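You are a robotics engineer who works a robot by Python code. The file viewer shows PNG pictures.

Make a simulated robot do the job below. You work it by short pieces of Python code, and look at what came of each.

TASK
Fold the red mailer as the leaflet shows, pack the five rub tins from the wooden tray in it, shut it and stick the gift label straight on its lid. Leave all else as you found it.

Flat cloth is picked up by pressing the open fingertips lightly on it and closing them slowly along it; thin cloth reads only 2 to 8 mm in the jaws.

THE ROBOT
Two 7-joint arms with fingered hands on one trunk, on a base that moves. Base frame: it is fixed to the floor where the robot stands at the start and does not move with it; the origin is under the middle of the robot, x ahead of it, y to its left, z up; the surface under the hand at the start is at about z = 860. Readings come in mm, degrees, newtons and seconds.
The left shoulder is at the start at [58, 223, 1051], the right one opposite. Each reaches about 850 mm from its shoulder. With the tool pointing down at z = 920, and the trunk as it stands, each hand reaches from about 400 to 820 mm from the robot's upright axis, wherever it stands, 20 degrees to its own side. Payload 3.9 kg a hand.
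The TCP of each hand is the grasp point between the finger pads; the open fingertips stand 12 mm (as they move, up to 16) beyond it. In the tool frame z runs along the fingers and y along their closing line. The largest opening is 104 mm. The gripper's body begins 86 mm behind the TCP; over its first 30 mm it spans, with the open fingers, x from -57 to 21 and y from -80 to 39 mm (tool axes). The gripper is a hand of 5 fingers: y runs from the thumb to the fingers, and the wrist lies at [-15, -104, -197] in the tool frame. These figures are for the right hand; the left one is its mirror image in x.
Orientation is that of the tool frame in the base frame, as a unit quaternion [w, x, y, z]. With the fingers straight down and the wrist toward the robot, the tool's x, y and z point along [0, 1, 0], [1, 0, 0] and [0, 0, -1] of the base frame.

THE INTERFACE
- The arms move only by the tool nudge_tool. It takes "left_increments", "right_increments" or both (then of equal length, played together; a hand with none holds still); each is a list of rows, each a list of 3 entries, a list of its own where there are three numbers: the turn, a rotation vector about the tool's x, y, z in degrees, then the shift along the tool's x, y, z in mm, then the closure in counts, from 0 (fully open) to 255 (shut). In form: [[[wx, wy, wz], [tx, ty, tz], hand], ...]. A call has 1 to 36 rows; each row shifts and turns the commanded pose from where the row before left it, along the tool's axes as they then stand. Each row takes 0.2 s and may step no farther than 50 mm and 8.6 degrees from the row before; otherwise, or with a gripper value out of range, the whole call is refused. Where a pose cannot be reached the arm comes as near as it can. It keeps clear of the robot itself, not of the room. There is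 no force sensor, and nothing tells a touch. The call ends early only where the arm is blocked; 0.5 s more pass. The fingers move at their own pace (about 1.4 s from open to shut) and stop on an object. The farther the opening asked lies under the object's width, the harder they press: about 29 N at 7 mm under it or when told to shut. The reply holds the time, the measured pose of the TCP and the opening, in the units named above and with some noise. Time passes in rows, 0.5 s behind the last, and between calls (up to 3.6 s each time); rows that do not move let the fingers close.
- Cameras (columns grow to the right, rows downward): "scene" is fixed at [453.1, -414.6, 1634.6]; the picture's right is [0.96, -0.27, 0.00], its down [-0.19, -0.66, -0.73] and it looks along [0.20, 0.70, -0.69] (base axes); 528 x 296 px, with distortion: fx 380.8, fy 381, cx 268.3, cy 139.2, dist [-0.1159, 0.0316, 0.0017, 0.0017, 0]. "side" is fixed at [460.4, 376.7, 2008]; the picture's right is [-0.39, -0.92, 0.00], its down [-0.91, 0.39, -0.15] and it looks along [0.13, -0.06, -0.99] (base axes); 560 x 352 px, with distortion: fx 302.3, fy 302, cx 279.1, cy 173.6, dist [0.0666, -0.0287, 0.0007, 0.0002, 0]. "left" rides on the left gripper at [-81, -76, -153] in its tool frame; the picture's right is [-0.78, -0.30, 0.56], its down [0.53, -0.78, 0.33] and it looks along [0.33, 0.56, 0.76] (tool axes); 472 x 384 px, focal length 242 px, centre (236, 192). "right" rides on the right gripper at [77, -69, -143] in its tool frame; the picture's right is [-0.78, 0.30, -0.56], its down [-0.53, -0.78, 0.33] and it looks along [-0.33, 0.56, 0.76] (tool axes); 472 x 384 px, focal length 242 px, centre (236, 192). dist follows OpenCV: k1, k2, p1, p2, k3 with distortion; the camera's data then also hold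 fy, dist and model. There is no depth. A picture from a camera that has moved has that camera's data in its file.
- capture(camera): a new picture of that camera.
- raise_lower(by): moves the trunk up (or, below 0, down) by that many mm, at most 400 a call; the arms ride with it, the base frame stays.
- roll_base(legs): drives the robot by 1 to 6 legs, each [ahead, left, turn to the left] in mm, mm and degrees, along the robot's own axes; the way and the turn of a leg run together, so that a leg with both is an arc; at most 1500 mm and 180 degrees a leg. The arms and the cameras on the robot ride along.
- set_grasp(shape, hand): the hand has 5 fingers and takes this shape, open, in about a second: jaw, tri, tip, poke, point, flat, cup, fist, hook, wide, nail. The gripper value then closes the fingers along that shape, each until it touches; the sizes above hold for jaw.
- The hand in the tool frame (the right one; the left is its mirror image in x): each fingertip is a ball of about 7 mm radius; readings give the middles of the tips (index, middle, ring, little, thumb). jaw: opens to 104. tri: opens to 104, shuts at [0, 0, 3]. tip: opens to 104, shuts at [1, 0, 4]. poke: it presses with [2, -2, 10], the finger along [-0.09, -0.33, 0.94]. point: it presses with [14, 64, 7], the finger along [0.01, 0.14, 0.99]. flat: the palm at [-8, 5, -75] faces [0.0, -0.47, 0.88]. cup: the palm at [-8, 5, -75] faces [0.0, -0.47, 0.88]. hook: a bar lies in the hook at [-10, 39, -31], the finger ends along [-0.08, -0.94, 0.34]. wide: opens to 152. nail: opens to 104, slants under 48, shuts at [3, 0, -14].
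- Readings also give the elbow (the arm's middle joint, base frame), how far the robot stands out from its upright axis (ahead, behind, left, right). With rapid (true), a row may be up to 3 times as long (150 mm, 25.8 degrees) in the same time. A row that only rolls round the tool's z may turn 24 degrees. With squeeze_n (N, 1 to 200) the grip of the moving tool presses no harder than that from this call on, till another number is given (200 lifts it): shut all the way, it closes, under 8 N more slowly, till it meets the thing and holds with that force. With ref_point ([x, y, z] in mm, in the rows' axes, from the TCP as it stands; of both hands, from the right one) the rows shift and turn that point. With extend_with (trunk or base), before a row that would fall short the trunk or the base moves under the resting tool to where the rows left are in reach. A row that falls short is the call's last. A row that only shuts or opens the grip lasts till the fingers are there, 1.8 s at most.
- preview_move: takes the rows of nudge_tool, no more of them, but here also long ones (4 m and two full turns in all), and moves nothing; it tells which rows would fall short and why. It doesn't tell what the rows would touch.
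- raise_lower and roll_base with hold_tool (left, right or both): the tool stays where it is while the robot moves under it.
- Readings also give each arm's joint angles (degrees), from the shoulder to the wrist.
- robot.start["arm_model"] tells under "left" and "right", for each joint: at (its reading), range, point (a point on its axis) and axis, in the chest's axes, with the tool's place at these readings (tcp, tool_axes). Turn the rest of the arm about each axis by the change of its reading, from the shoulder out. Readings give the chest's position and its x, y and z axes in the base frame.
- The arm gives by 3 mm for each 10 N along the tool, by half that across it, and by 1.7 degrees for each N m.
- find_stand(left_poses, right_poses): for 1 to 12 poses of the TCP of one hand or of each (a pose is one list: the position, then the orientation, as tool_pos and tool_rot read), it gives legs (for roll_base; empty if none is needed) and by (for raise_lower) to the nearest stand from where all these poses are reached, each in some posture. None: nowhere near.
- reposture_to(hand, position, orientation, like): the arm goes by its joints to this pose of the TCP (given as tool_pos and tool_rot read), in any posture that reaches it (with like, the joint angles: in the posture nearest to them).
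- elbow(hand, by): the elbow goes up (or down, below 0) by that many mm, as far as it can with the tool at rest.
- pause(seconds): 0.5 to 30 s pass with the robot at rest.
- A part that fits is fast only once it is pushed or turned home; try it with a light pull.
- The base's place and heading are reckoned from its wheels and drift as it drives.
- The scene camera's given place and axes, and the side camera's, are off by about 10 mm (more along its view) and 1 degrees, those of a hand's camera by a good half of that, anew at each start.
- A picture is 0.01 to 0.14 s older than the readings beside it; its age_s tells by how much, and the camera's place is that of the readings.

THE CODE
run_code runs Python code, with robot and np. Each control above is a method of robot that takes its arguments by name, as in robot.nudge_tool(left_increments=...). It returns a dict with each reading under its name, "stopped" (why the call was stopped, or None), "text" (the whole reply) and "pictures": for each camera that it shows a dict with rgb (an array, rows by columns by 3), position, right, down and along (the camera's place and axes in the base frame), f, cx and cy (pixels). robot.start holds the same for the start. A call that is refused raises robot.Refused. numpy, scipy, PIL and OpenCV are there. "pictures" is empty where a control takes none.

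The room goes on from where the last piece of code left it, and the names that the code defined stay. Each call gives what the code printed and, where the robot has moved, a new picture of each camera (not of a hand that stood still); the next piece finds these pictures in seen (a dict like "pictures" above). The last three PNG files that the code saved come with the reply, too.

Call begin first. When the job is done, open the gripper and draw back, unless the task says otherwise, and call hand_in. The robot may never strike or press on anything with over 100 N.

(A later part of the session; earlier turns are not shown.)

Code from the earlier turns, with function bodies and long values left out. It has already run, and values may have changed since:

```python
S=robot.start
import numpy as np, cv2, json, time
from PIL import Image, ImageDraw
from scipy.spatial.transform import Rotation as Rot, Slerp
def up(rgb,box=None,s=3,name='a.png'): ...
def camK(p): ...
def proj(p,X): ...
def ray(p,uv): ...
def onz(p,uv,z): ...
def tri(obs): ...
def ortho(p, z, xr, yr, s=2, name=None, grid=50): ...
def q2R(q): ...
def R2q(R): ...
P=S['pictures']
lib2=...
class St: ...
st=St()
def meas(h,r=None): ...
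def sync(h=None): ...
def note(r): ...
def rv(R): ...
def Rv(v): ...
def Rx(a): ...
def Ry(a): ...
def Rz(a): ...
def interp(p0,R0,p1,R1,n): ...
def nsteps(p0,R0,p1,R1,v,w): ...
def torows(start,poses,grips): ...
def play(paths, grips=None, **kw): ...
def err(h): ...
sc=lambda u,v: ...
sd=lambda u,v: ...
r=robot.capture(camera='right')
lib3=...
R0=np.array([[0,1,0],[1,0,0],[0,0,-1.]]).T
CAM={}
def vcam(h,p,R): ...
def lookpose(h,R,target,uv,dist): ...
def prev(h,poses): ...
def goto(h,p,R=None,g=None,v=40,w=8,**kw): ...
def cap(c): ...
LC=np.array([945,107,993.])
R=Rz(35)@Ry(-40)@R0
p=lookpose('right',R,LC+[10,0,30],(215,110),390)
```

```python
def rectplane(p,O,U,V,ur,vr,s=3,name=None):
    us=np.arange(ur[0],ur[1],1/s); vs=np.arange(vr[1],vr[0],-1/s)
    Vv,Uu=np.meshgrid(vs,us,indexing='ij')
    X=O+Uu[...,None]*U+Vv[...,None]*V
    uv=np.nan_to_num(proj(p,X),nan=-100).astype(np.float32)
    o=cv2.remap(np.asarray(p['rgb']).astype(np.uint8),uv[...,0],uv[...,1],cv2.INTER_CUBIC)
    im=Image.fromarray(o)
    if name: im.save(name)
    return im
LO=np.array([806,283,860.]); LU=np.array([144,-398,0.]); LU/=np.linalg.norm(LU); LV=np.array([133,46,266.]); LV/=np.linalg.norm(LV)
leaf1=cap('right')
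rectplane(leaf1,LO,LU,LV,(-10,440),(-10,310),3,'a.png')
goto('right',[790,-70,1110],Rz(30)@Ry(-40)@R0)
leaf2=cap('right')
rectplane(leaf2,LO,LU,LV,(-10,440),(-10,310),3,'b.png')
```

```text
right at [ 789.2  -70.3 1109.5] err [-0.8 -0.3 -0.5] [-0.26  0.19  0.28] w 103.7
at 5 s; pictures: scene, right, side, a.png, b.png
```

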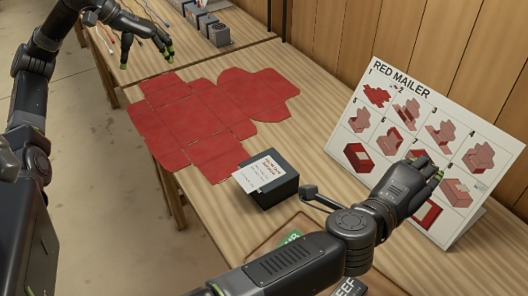

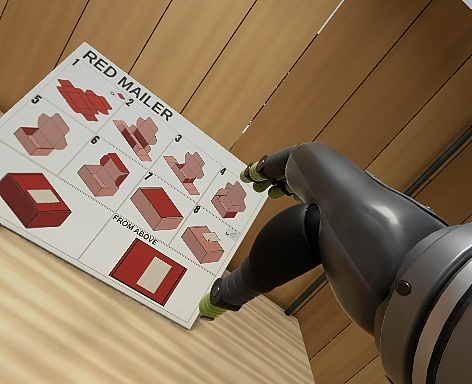

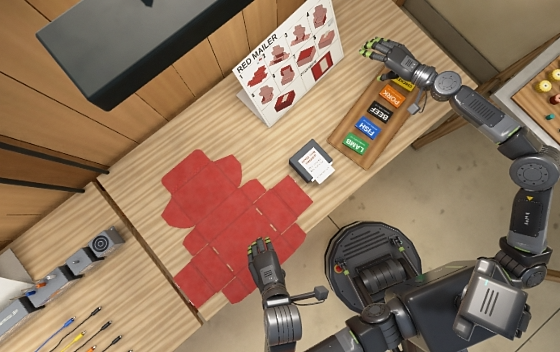

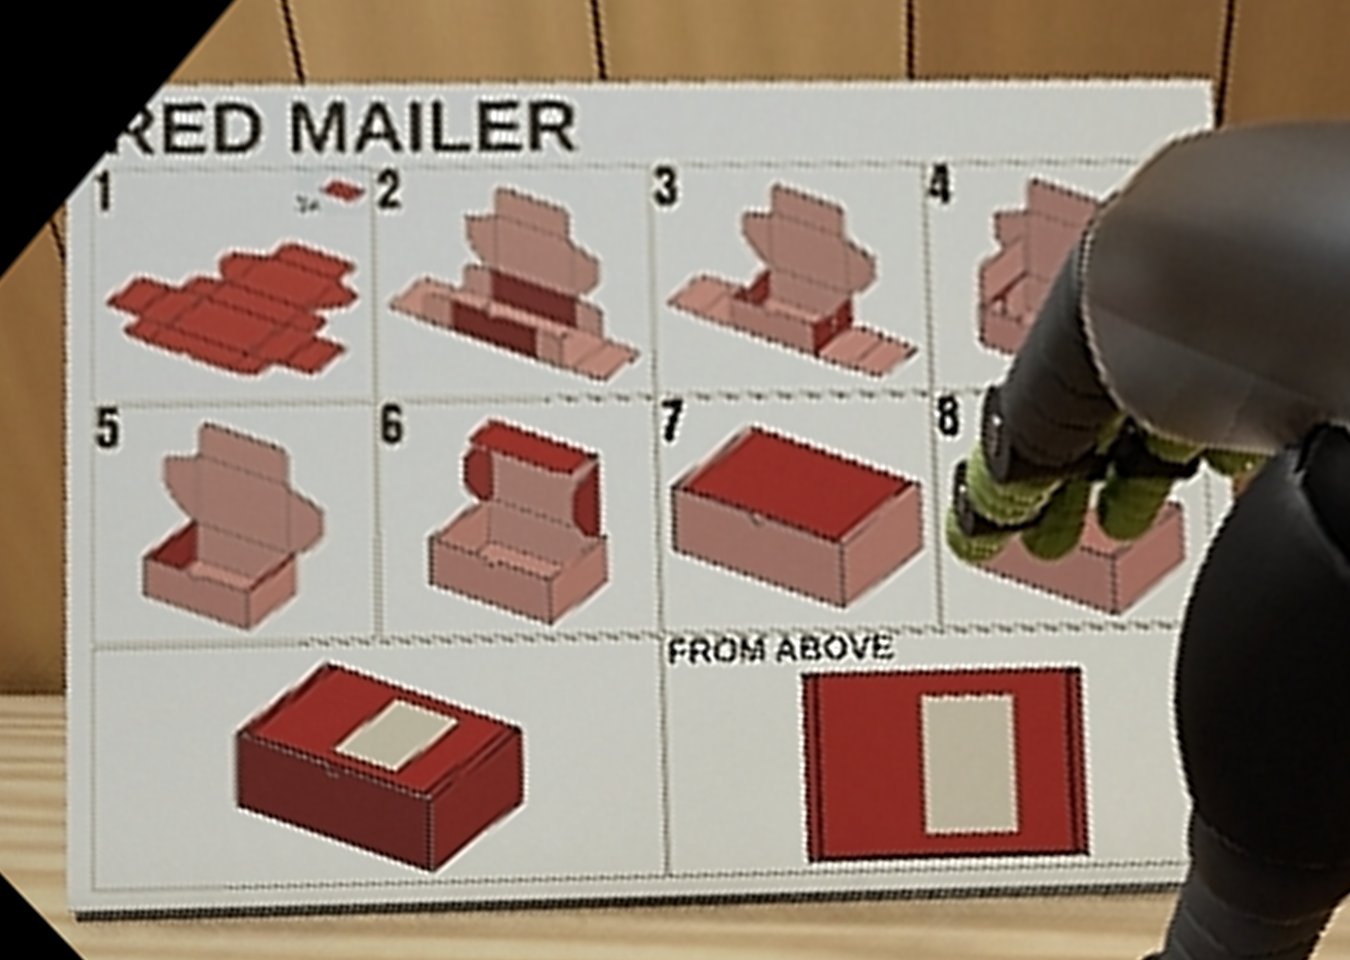

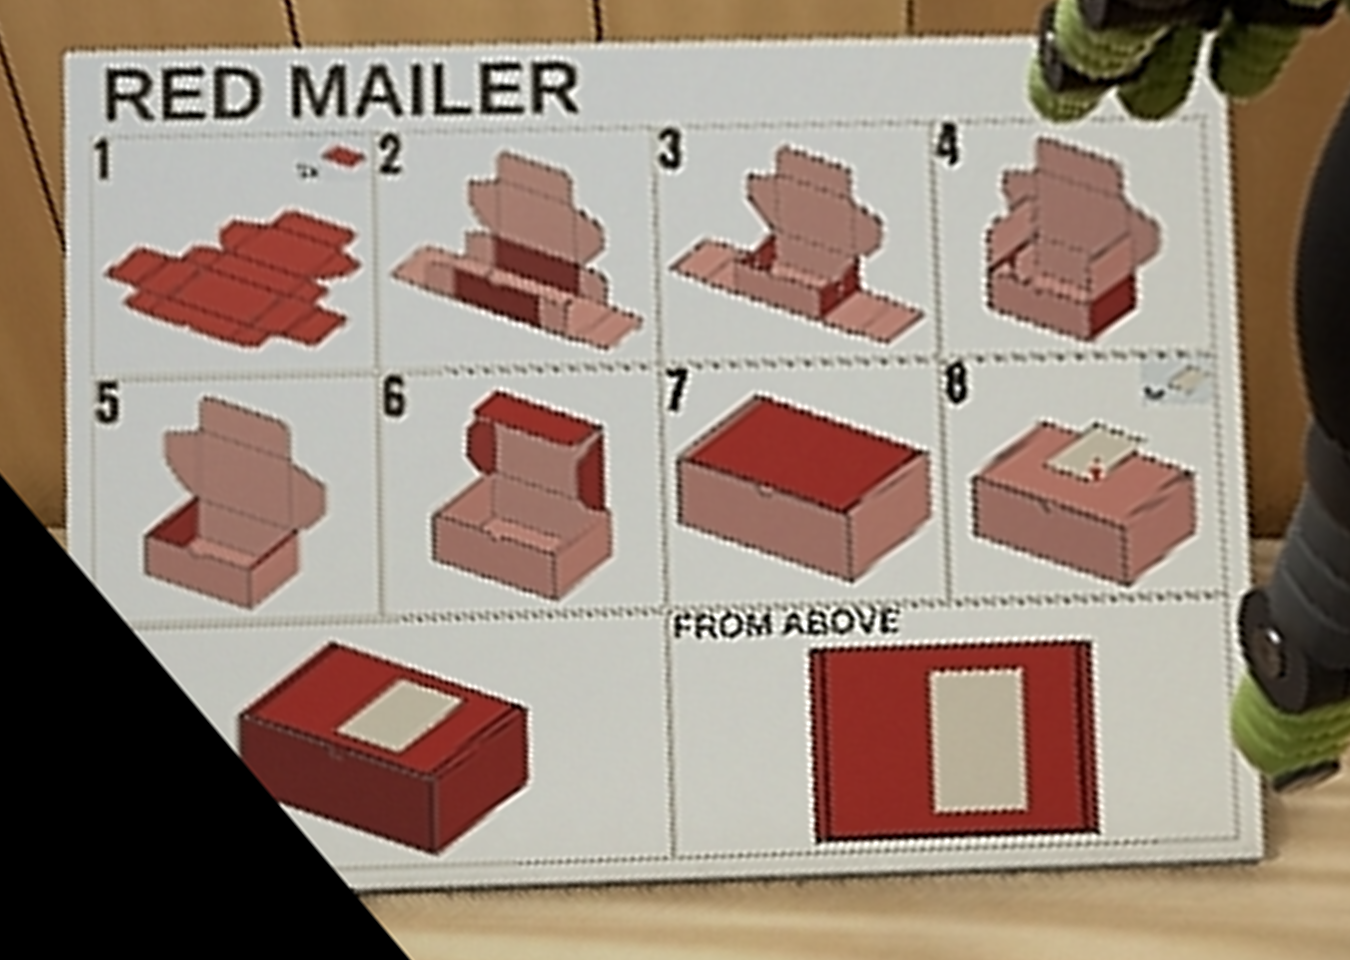

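```python
goto('right',[450,-230,1130],R0)
goto('left',[450,250,1130],R0)
r=note(robot.raise_lower(by=100)); print(r['text']); sync()
r=note(robot.roll_base(legs=[[-130,375,0],[0,0,17.7]])); print(r['text']); sync()
```

```text
right at [ 747.   -92.7 1113.9] err [297.  137.3 -16.1] [ 10.48 -35.42  26.11] w 103.7
left at [ 448.   250.3 1132.3] err [-2.   0.3  2.3] [ 0.    0.16 -0.16] w 103.9
time_s: 11.0
left_tool_pos: [447.3, 250.8, 1231.5]
left_tool_rot: [0.002, 0.707, 0.707, -0.001]
left_gripper_width: 103.9
left_shape: jaw
left_fingertips: [[-6.3, 57.9, 2.5], [10.7, 59.8, 3.7], [27.9, 59.8, 0.5], [43.0, 56.7, -19.2], [0.6, -59.4, 1.0]]
left_joint angles: [-8.9, 137.8, 36.9, 104.2, 115.8, -63.2, 41.9]
left_elbow: [92.6, 434.6, 1400.8]
right_tool_pos: [749.1, -91.0, 1211.3]
right_tool_rot: [0.149, 0.495, 0.811, 0.274]
right_gripper_width: 103.7
right_shape: jaw
right_fingertips: [[6.2, 57.3, 3.3], [-11.2, 58.4, 3.8], [-28.6, 59.1, -0.5], [-43.8, 56.8, -18.4], [-0.1, -59.2, 1.9]]
right_joint angles: [130.9, 13.4, -147.1, 57.0, -162.2, -11.7, -51.9]
right_elbow: [285.4, -287.6, 1344.7]
trunk travel left (down, up): [-275.0, 116.0]
robot x, y, heading: [-2.9, 1.2, -0.1]
stands out: [816.0, 381.0, 516.0, 362.0]
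chest position: [-14.4, 1.3, 1158.9]
chest axes: [[0.9986, -0.0001, -0.0526], [0.0, 1.0, -0.0008], [0.0526, 0.0008, 0.9986]]
time_s: 14.4
left_tool_pos: [223.0, 754.2, 1232.2]
left_tool_rot: [0.004, 0.59, 0.807, -0.002]
left_gripper_width: 103.9
left_shape: jaw
left_fingertips: [[-6.3, 57.9, 2.5], [10.7, 59.8, 3.7], [27.9, 59.8, 0.5], [43.0, 56.7, -19.2], [0.6, -59.4, 1.0]]
left_joint angles: [-9.0, 137.9, 36.9, 104.0, 116.0, -63.3, 41.8]
left_elbow: [-172.9, 818.5, 1403.2]
right_tool_pos: [612.2, 520.8, 1212.3]
right_tool_rot: [0.106, 0.365, 0.877, 0.293]
right_gripper_width: 103.7
right_shape: jaw
right_fingertips: [[6.2, 57.3, 3.3], [-11.2, 58.4, 3.8], [-28.6, 59.1, -0.5], [-43.8, 56.8, -18.4], [-0.1, -59.2, 1.9]]
right_joint angles: [131.0, 13.3, -147.3, 56.9, -162.2, -11.8, -51.8]
right_elbow: [233.7, 192.7, 1343.3]
trunk travel left (down, up): [-275.0, 117.0]
robot x, y, heading: [-127.9, 382.1, 17.5]
stands out: [815.0, 381.0, 516.0, 361.0]
chest position: [-141.0, 375.7, 1159.0]
chest axes: [[0.9512, 0.3043, -0.0518], [-0.3047, 0.9524, -0.0012], [0.049, 0.0169, 0.9987]]
at 14 s; pictures: scene, right, left, side
```

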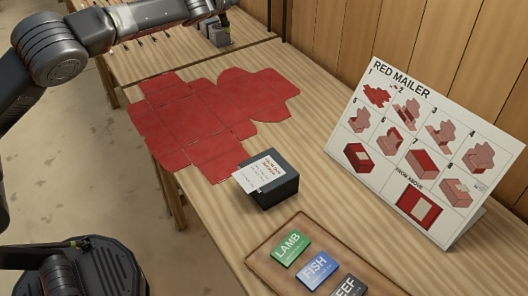

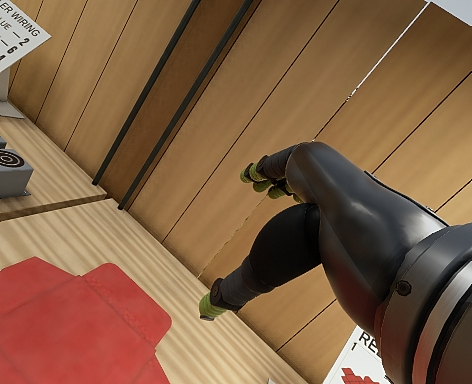

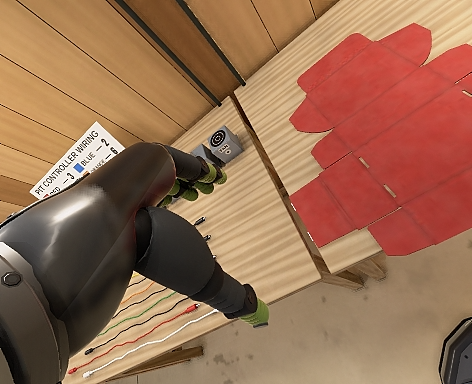

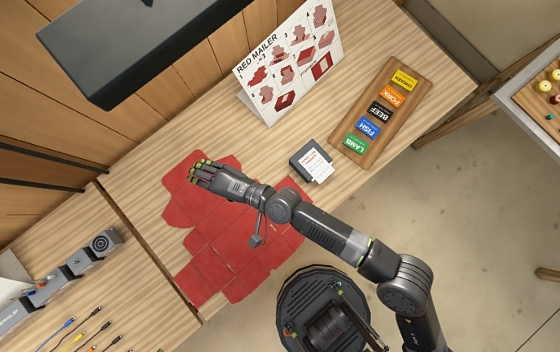

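```python
lib4 = r'''
AM=S['arm_model']
def _rot(ax,a):
    K=np.array([[0,-ax[2],ax[1]],[ax[2],0,-ax[0]],[-ax[1],ax[0],0]]); return np.eye(3)+np.sin(a)*K+(1-np.cos(a))*K@K
AMX={h:dict(at=np.array(AM[h]['at']),rng=np.array(AM[h]['range']),pt=np.array(AM[h]['point']),ax=np.array([np.array(a)/np.linalg.norm(a) for a in AM[h]['axis']]),tcp=np.array(AM[h]['tcp']),T=Rot.from_matrix(np.array(AM[h]['tool_axes']).T).as_matrix()) for h in AM}
def chest(r=None):
    r=r or st.last; return np.array(r['chest position']),np.array(r['chest axes']).T
def fk(h,q,ch=None):
    m=AMX[h]; c,C=ch or chest(); R=C.copy(); t=c.copy(); pts=[];axs=[]
    for i in range(7):
        pts.append(R@m['pt'][i]+t); axs.append(R@m['ax'][i])
        Q=_rot(m['ax'][i],np.radians(q[i]-m['at'][i])); t=t+R@(m['pt'][i]-Q@m['pt'][i]); R=R@Q
    return R@m['tcp']+t,R@m['T'],np.array(pts),np.array(axs)
def ik(h,p,R,q0,ch=None,it=60,center=0.0,marg=2):
    m=AMX[h]; q=np.array(q0,float); lo=m['rng'][:,0]+marg;hi=m['rng'][:,1]-marg; mid=(lo+hi)/2; half=(hi-lo)/2
    for k in range(it):
        x,Q,pts,axs=fk(h,q,ch)
        e=np.r_[(p-x)/300,Rot.from_matrix(R@Q.T).as_rotvec()]
        if np.linalg.norm(e)<3e-4 and (center==0 or k>it//2): break
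        J=np.r_[np.cross(axs,x-pts).T/300,axs.T]
        free=np.ones(7)
        for _ in range(3):
            Jf=J*free; Jp=Jf.T@np.linalg.inv(Jf@Jf.T+1e-4*np.eye(6)); dq=Jp@e
            if center and k<it*0.7:
                u=(q-mid)/half; dq=dq+(np.diag(free)-Jp@Jf)@(-center*u**5)
            bad=((q<=lo+1e-6)&(dq<0))|((q>=hi-1e-6)&(dq>0))
            if not (bad&(free>0)).any(): break
            free[bad]=0
        dq=np.degrees(dq); s=np.abs(dq).max()
        if s>15: dq*=15/s
        q=np.clip(q+dq,lo,hi)
    x,Q,pts,axs=fk(h,q,ch)
    return q,np.linalg.norm(p-x),np.linalg.norm(rv(R@Q.T))
def margin(h,q):
    m=AMX[h]; return float(np.minimum(q-m['rng'][:,0],m['rng'][:,1]-q).min())
def iksols(h,p,R,n=30,ch=None,center=0.5,seed=0):
    rng=np.random.default_rng(seed); m=AMX[h]; out=[]
    for i in range(n):
        q,a,b=ik(h,np.asarray(p,float),R,rng.uniform(m['rng'][:,0],m['rng'][:,1]),ch,center=center,it=80)
        if a<1 and b<.5 and not any(np.abs(q-o).max()<15 for o in out): out.append(q)
    return sorted(out,key=lambda q:-margin(h,q))
def joints(h): return np.array(st.last[h+'_joint angles'])
'''
open('lib4.py','w').write(lib4); exec(lib4)
for h in ['left','right']:
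    x,Q,pts,axs=fk(h,joints(h)); print(h,x-meas(h)[0],rv(Q@meas(h)[1].T),pts[3],st.last[h+'_elbow'])
    print((pts-x)@Q)
TH=17.6; RT=Rz(TH); OT=np.array([445,535,860.])
def W(a,b,c): return OT+RT@np.array([a,b,c],float)
def Tb(p): return (np.asarray(p,float)-OT)@RT
print(Tb([-127.9,382.1,0]))
for h,s in [('left',1),('right',-1)]:
    for yaw in [0,-45,-90]:
        print(h,yaw)
        for q in iksols(h,W(0,s*100,30),RT@Rz(s*yaw)@R0,n=20):
            print(q.round(),round(margin(h,q)),Tb(fk(h,q)[2][3]).round())
```

```text
left [-0.05 -2.91  0.24] [0.27 0.06 0.16] [-171.17  818.99 1400.33] [-172.9, 818.5, 1403.2]
[[ -94.68 -422.48   74.43]
 [ -25.19 -422.35   74.06]
 [  40.37 -407.17    2.39]
 [ 184.33 -354.19 -169.32]
 [ 137.43 -269.42 -188.58]
 [  15.08 -104.41 -197.17]
 [  15.05  -71.31 -153.29]]
right [ 0.65 -3.86  1.03] [ 0.13 -0.07  0.14] [ 235.3   191.4  1342.18] [233.7, 192.7, 1343.3]
[[ 280.75 -574.95 -344.74]
 [ 219.17 -600.03 -365.3 ]
 [ 165.81 -518.88 -380.69]
 [  44.59 -323.97 -397.74]
 [  18.12 -246.39 -342.36]
 [ -14.94 -104.5  -197.23]
 [ -15.01  -71.43 -153.33]]
[-592.32   27.48 -860.  ]
left 0
[ 78.  25. -80.  86.  43. -74.  64.] 41 [-273.  367.  220.]
[  94.   24. -104.   86. -125.   62. -105.] 39 [-262.  364.  296.]
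[ 63.  20. -58.  86.  30. -84.  51.] 31 [-291.  341.  150.]
left -45
[ 79.  30. -81.  78.  76. -53.   3.] 53 [-283.  393.  232.]
[ 68.  27. -62.  78.  65. -64.  -1.] 50 [-292.  378.  180.]
[  53.   12.  -29.   78. -136.   82.  165.] 7 [-311.  307.  103.]
[ 115.   16. -145.   78.  -35.   16.  159.] 2 [-267.  324.  403.]
left -90
[ 85.  19. -86.  49. -62.  69. 112.] 42 [-256.  337.  253.]
[ 75.  17. -62.  49.  95. -79. -65.] 36 [-262.  325.  209.]
[ 103.  -21.  137.   49.  -92.  -80. -117.] 2 [-260.  142.  339.]
[103. -21. 137.  49.  88.  80.  63.] 2 [-260.  142.  339.]
right 0
[ 85.  33. -91.  90.  50. -67.  66.] 48 [-283. -358.  258.]
[  92.   32. -102.   90. -126.   61. -109.] 38 [-278. -355.  291.]
[ 60.  25. -53.  90.  31. -83.  46.] 32 [-307. -324.  141.]
right -45
[ 78.  36. -79.  80.  79. -53.  -3.] 59 [-299. -376.  230.]
[ 65.  31. -56.  80.  67. -66.  -7.] 49 [-307. -355.  171.]
[  52.   18.  -28.   80. -131.   82.  163.] 9 [-318. -294.  105.]
[ 115.   22. -145.   80.  -34.   18.  152.] 2 [-277. -314.  399.]
right -90
[ 79.  24. -71.  51. -74.  76. 111.] 39 [-268. -314.  227.]
[ 75.  22. -61.  51.  97. -81. -68.] 34 [-270. -307.  209.]
[ 98. -21. 121.  51. 100.  89.  59.] 2 [-255. -100.  316.]
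[  97.  -21.  119.   51.  -78.  -90. -120.] 2 [-256.  -98.  313.]
at 14 s; pictures: none, as the robot has not moved
```

```python
lib5 = r'''
def play(paths,grips=None,**kw):
    grips=grips or {}
    n=max(len(v) for v in paths.values())
    P={};G={}
    for h,v in paths.items():
        P[h]=list(v)+[v[-1]]*(n-len(v))
        g=grips.get(h,st.grip[h]); g=list(g) if hasattr(g,'__len__') else [g]*n
        G[h]=g+[g[-1]]*(n-len(g))
    r=None
    nc=int(np.ceil(n/36)); m=int(np.ceil(n/nc))
    for i in range(0,n,m):
        a={h+'_increments':torows(st.cmd[h],P[h][i:i+m],G[h][i:i+m]) for h in P}
        r=note(robot.nudge_tool(**a,**kw))
        for h in P: st.cmd[h]=P[h][i:i+m][-1]; st.grip[h]=G[h][i:i+m][-1]
        extra=[l for l in r['text'].split('\n') if not l.startswith(('time_s','left_','right_','trunk travel','robot x','stands out','chest '))]
        if extra: print('MSG',extra)
        bad=r.get('stopped') or any('short' in l for l in extra) or any(np.linalg.norm(err(h)[0])>20 or np.linalg.norm(err(h)[1])>8 for h in P)
        if bad:
            print({h:err(h) for h in P})
            for h in P: sync(h)
            raise RuntimeError('move ended short')
    return r
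def repost(h,p,R,like=None):
    kw={} if like is None else dict(like=[float(a) for a in like])
    r=note(robot.reposture_to(hand=h,position=[float(a) for a in p],orientation=R2q(R),**kw))
    st.cmd[h]=(np.asarray(p,float),R); print(h,'repost',err(h),joints(h)); 
    if np.linalg.norm(err(h)[0])>5: sync(h)
    return r
def shape(h,s):
    r=note(robot.set_grasp(shape=s,hand=h)); st.grip[h]=0; print(h,s,r[h+'_fingertips'],r[h+'_gripper_width']); return r
SG={'left':1,'right':-1}
def HR(h,yaw=0,pitch=0,roll=0):
    # yaw>0: fingers turned inward; pitch>0: fingers swung forward; roll>0: finger tips swung to the thumb (inner) side
    s=SG[h]; return RT@Rz(-s*yaw)@Ry(-pitch)@Rx(-s*roll)@R0
'''
open('lib5.py','w').write(lib5); exec(lib5)
q=iksols('right',W(-60,-200,280),HR('right',30)); print(q)
q=[a for a in q if a[5]<0 and a[4]>0][0]
repost('right',W(-60,-200,280),HR('right',30),q)
q=iksols('left',W(-60,200,280),HR('left',30)); print(q)
q=[a for a in q if a[5]<0 and a[4]>0][0]
repost('left',W(-60,200,280),HR('left',30),q)
```

```text
[array([108.57,  51.76, -79.5 ,  92.41,  92.76, -76.13,  13.28]), array([-41.28, 132.32,  56.44,  92.43, 114.24, -55.36,   7.86]), array([ 108.01,   51.67,  -78.69,   92.36,  -87.57,   76.51, -166.73]), array([ 149.35,  -21.  ,  141.79,   92.37, -104.66,  -63.74,  -82.42]), array([149.33, -21.  , 141.76,  92.38,  75.37,  63.76,  97.54])]
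right repost (array([ 1.32,  0.78, -0.1 ]), array([0.15, 0.07, 0.31])) [104.3  51.4 -74.1  92.1  90.6 -78.2  12.8]
[array([108.63,  46.38, -80.69,  93.18,  90.63, -74.79,  19.32]), array([ 109.27,   46.43,  -81.62,   93.15,  -88.95,   74.29, -160.71]), array([-44.09, 137.34,  59.5 ,  93.18, 111.47, -53.91,  14.84])]
left repost (array([-1.23, -0.4 ,  0.5 ]), array([-0.02, -0.16,  0.06])) [108.7  46.  -78.9  93.4  90.1 -76.3  20. ]
at 27 s; pictures: scene, right, left, side
```

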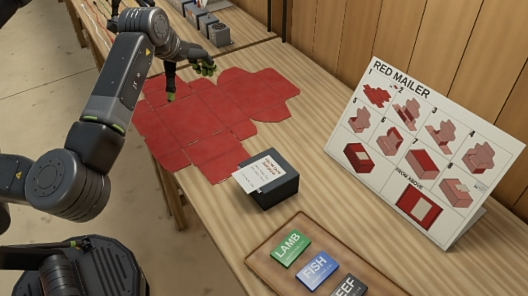

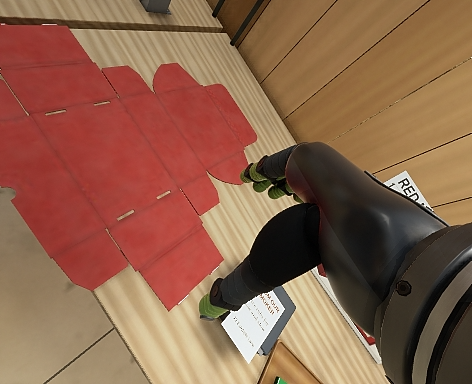

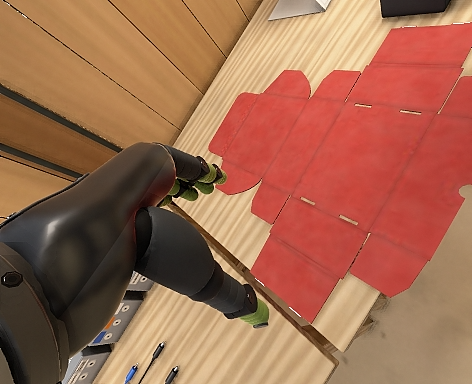

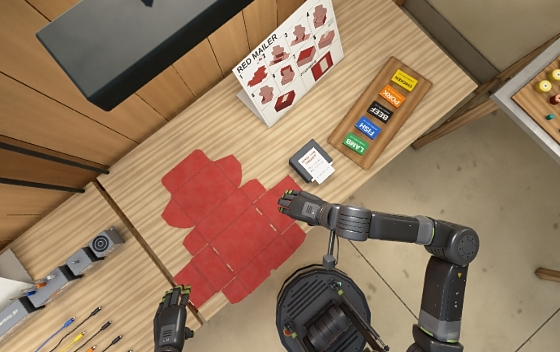

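```python
cal=[]
def grab(h):
    p=cap(h); d=dict(p); d['h']=h; d['tool']=meas(h); d['cmd']=st.cmd[h]; return d
poses=[((-60,200,280),30,0,0),((0,150,200),10,0,0),((40,160,150),45,0,0),((60,100,220),10,-15,0),((0,220,130),40,15,0),((120,170,200),30,-10,0),((-20,130,120),20,5,0)]
for h in ['right','left']:
    s=SG[h]
    for (a,b,c),yaw,pit,rol in poses:
        if h=='right' and c<160 and b>200: c=160
        goto(h,W(a,s*b,c),HR(h,yaw,pit,rol)); cal.append(grab(h))
        d=cal[-1]; p,R=d['tool']; print('   cam in tool',R.T@(d['position']-p))
    goto(h,W(-60,s*260,280),HR(h,30))
ims=[np.asarray(d['rgb']) for d in cal]
Image.fromarray(np.vstack([np.hstack(ims[i:i+4]+[ims[0]*0]*(4-len(ims[i:i+4]))) for i in (0,4,8,12)])).save('a.png')
fixed0={k:cap(k) for k in ['scene','side']}
```

```text
MSG ["right joints allow a turn about the tool's z of: [150.0, -90.0]"]
right at [ 449.4  326.9 1139.7] err [ 1.12  0.68 -0.3 ] [0.26 0.02 0.31] w 103.7
   cam in tool [  77.98  -68.91 -142.55]
MSG ["right joints allow a turn about the tool's z of: [120.0, -100.0]"]
right at [ 492.1  390.9 1059.4] err [ 1.74 -1.12 -0.6 ] [-0.28 -0.23 -0.12] w 103.7
   cam in tool [  77.6   -68.1  -141.08]
MSG ["right joints allow a turn about the tool's z of: [140.0, -40.0]"]
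right at [ 531.4  395.9 1011.1] err [-0.11  1.32  1.1 ] [ 0.3   0.28 -0.01] w 103.7
   cam in tool [  77.97  -70.33 -142.25]
MSG ["right joints allow a turn about the tool's z of: [50.0, -30.0]"]
right at [ 532.9  457.8 1080.6] err [ 0.47 -0.02  0.6 ] [-0.05  0.22  0.05] w 103.7
   cam in tool [  76.58  -68.82 -141.41]
MSG ["right joints allow a turn about the tool's z of: [200.0, -100.0]"]
right at [ 511.6  323.5 1020.3] err [ 0.08 -1.8   0.3 ] [-0.03 -0.02 -0.31] w 103.7
   cam in tool [  77.08  -68.03 -142.9 ]
MSG ['right hand out of reach, approached as far as the arm can: row 4 (row 4: the arm is stretched; short by 11.0 mm and 2.0 degrees)', "right joints allow a turn about the tool's z of: [70.0, 0.0]"]
{'right': (array([-7.49, -5.84, -4.  ]), array([ 1.58, -0.85,  0.81]))}
Traceback (most recent call last):
  File "code10", line 10, in <module>
    goto(h,W(a,s*b,c),HR(h,yaw,pit,rol)); cal.append(grab(h))
    ~~~~^^^^^^^^^^^^^^^^^^^^^^^^^^^^^^^^
RuntimeError: move ended short
at 36 s; pictures: scene, right, side
```

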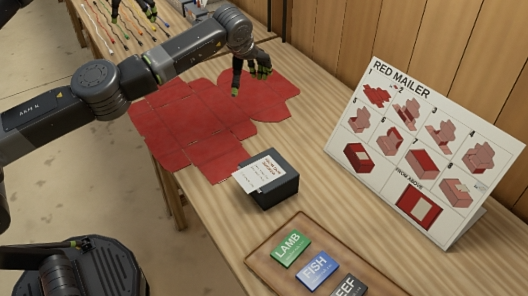

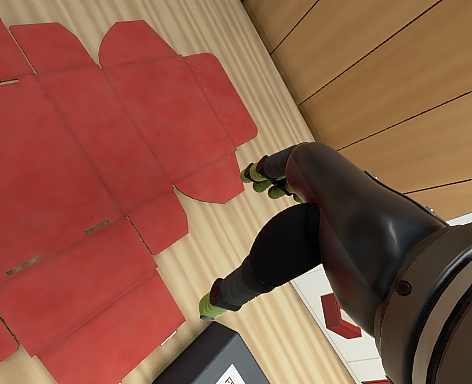

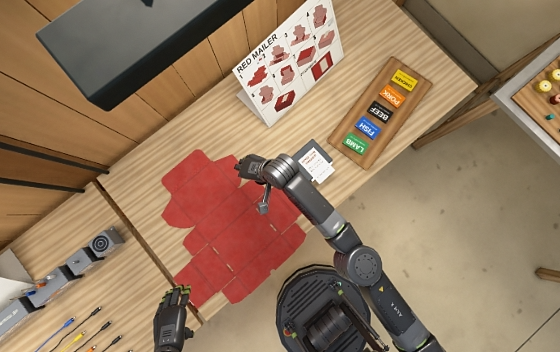

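```python
src=open('lib5.py').read().replace("'stands out','chest '))]","'stands out','chest ')) and 'joints allow' not in l]")
open('lib5.py','w').write(src); exec(src)
cal.append(grab('right'))
goto('right',W(-20,-130,120),HR('right',20,5)); cal.append(grab('right'))
goto('right',W(-60,-260,280),HR('right',30))
poses=[((-60,200,280),30,0,0),((0,150,200),10,0,0),((40,160,150),45,0,0),((50,100,220),10,-12,0),((0,220,130),40,15,0),((90,170,180),30,-5,0),((-20,130,120),20,5,0)]
for (a,b,c),yaw,pit,rol in poses:
    goto('left',W(a,b,c),HR('left',yaw,pit,rol)); cal.append(grab('left'))
goto('left',W(-60,260,280),HR('left',30))
ims=[np.asarray(d['rgb']) for d in cal]
Image.fromarray(np.vstack([np.hstack(ims[i:i+4]+[ims[0]*0]*(4-len(ims[i:i+4]))) for i in (0,4,8,12)])).save('a.png')
fixed0={k:cap(k) for k in ['scene','side']}
```

```text
right at [465.1 405.  980. ] err [-0.14 -0.04  0.  ] [ 0.05 -0.12 -0.12] w 103.7
right at [ 464.   267.2 1140.3] err [-2.42 -1.83  0.3 ] [ 0.2  -0.44 -0.27] w 103.7
left at [ 327.9  707.  1138.9] err [ 0.57 -0.5  -1.1 ] [0.   0.   0.06] w 103.9
left at [ 399.3  677.5 1060.3] err [-0.34 -0.48  0.3 ] [ 0.09 -0.08 -0.22] w 103.9
left at [ 435.2  700.3 1009.4] err [ 0.45  0.69 -0.6 ] [0.14 0.22 0.17] w 103.9
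left at [ 462.4  645.  1079.6] err [-0.02 -0.44 -0.4 ] [ 0.18 -0.11  0.21] w 103.9
left at [379.  745.9 989.1] err [ 0.52  1.2  -0.9 ] [ 0.19  0.05 -0.2 ] w 103.9
left at [ 479.5  722.8 1040. ] err [ 0.12 -1.46  0.  ] [-0.03  0.22 -0.12] w 103.9
left at [386.4 652.4 979.1] err [-0.23 -0.47 -0.9 ] [0.02 0.06 0.05] w 103.9
left at [ 308.6  764.4 1140.2] err [-0.59 -0.29  0.2 ] [0.25 0.05 0.06] w 103.9
at 52 s; pictures: scene, right, left, side, a.png
```

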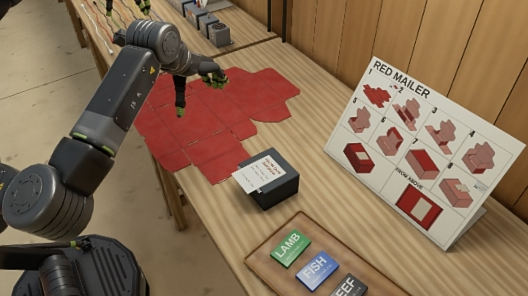

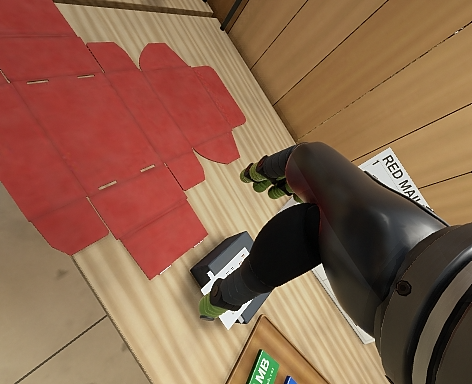

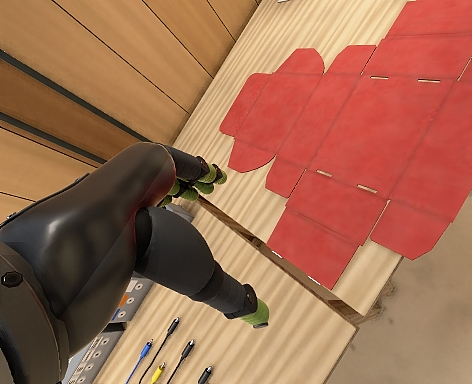

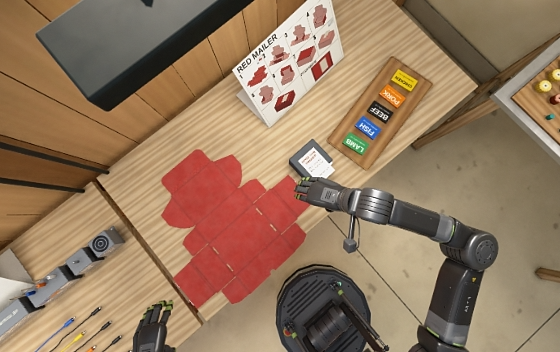

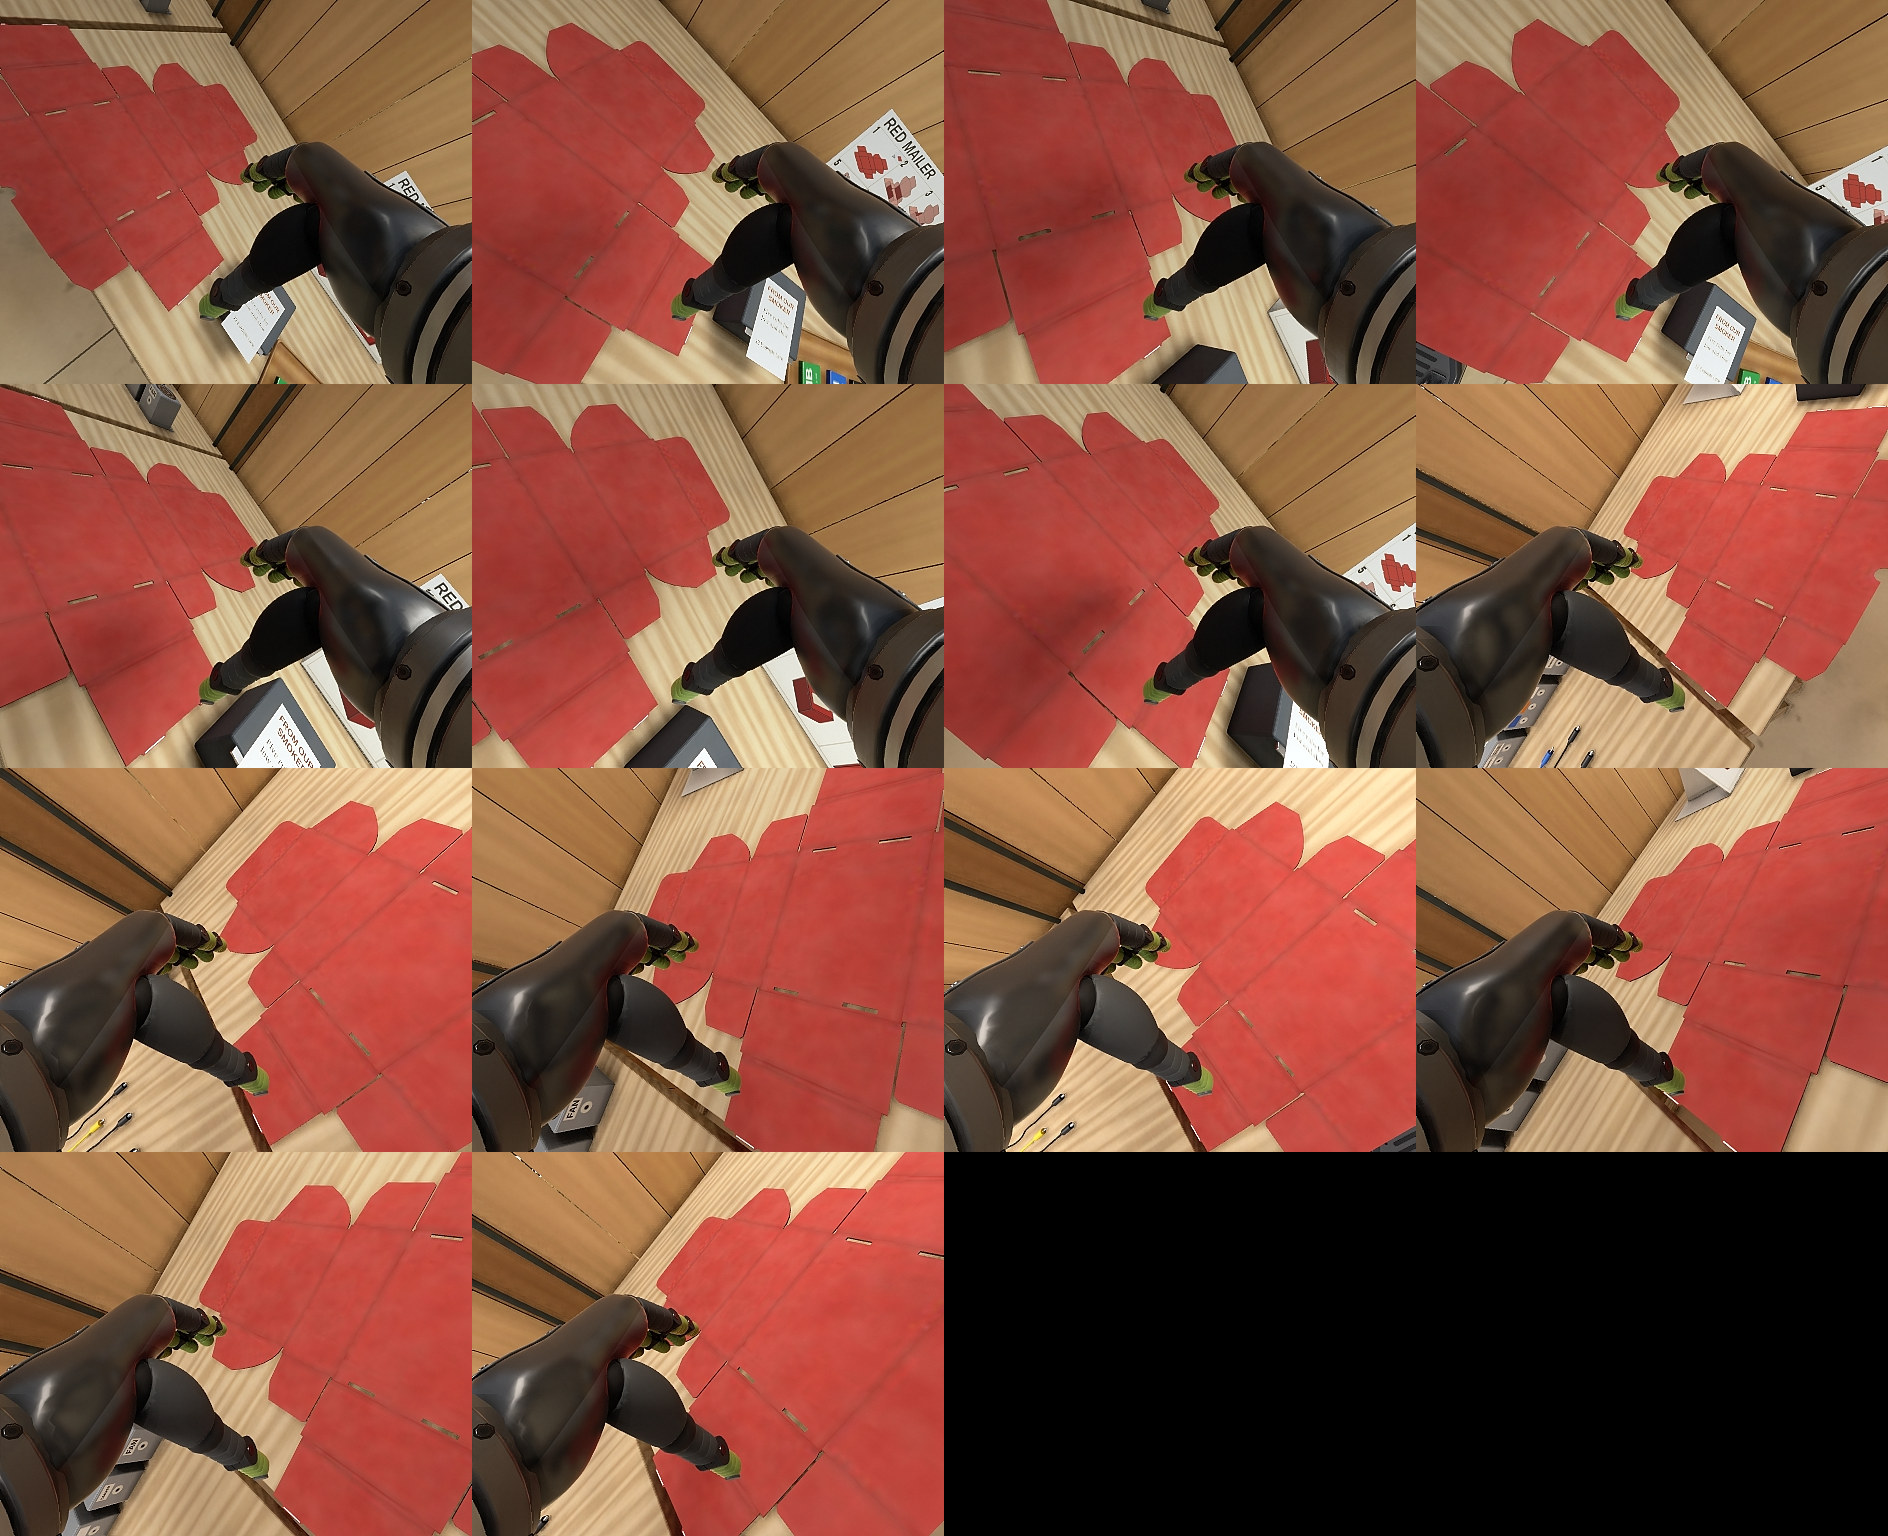

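```python
lib6 = r'''
def orthoT(p,c,ar,br,s=2,name=None,grid=50):
    aa=np.arange(ar[1],ar[0],-1/s); bb=np.arange(br[1],br[0],-1/s)
    A,B=np.meshgrid(aa,bb,indexing='ij')
    X=np.stack([A,B,np.full_like(A,c)],-1)@RT.T+OT
    uv=np.nan_to_num(proj(p,X),nan=-100).astype(np.float32)
    o=cv2.remap(np.asarray(p['rgb']).astype(np.uint8),uv[...,0],uv[...,1],cv2.INTER_CUBIC)
    im=Image.fromarray(o)
    if grid:
        dr=ImageDraw.Draw(im)
        for x in range(int(np.ceil(ar[0]/grid))*grid,int(ar[1])+1,grid):
            for y in range(int(np.ceil(br[0]/grid))*grid,int(br[1])+1,grid):
                u=(br[1]-y)*s;v=(ar[1]-x)*s
                dr.line([u-3,v,u+3,v],fill=(0,255,255));dr.line([u,v-3,u,v+3],fill=(0,255,255))
            dr.text((2,(ar[1]-x)*s-5),str(x),fill=(0,0,255))
        for y in range(int(np.ceil(br[0]/grid))*grid,int(br[1])+1,grid):
            dr.text(((br[1]-y)*s-8,2),str(y),fill=(0,0,255))
    if name: im.save(name)
    return im
'''
open('lib6.py','w').write(lib6); exec(lib6)
orthoT(cal[0],2,(-200,420),(-320,320),2,'a.png')
orthoT(cal[7],2,(-200,420),(-320,320),2,'b.png')
orthoT(cal[4],2,(-150,200),(-320,30),4,'c.png',25)
```

```text
at 52 s; pictures: a.png, b.png, c.png
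```

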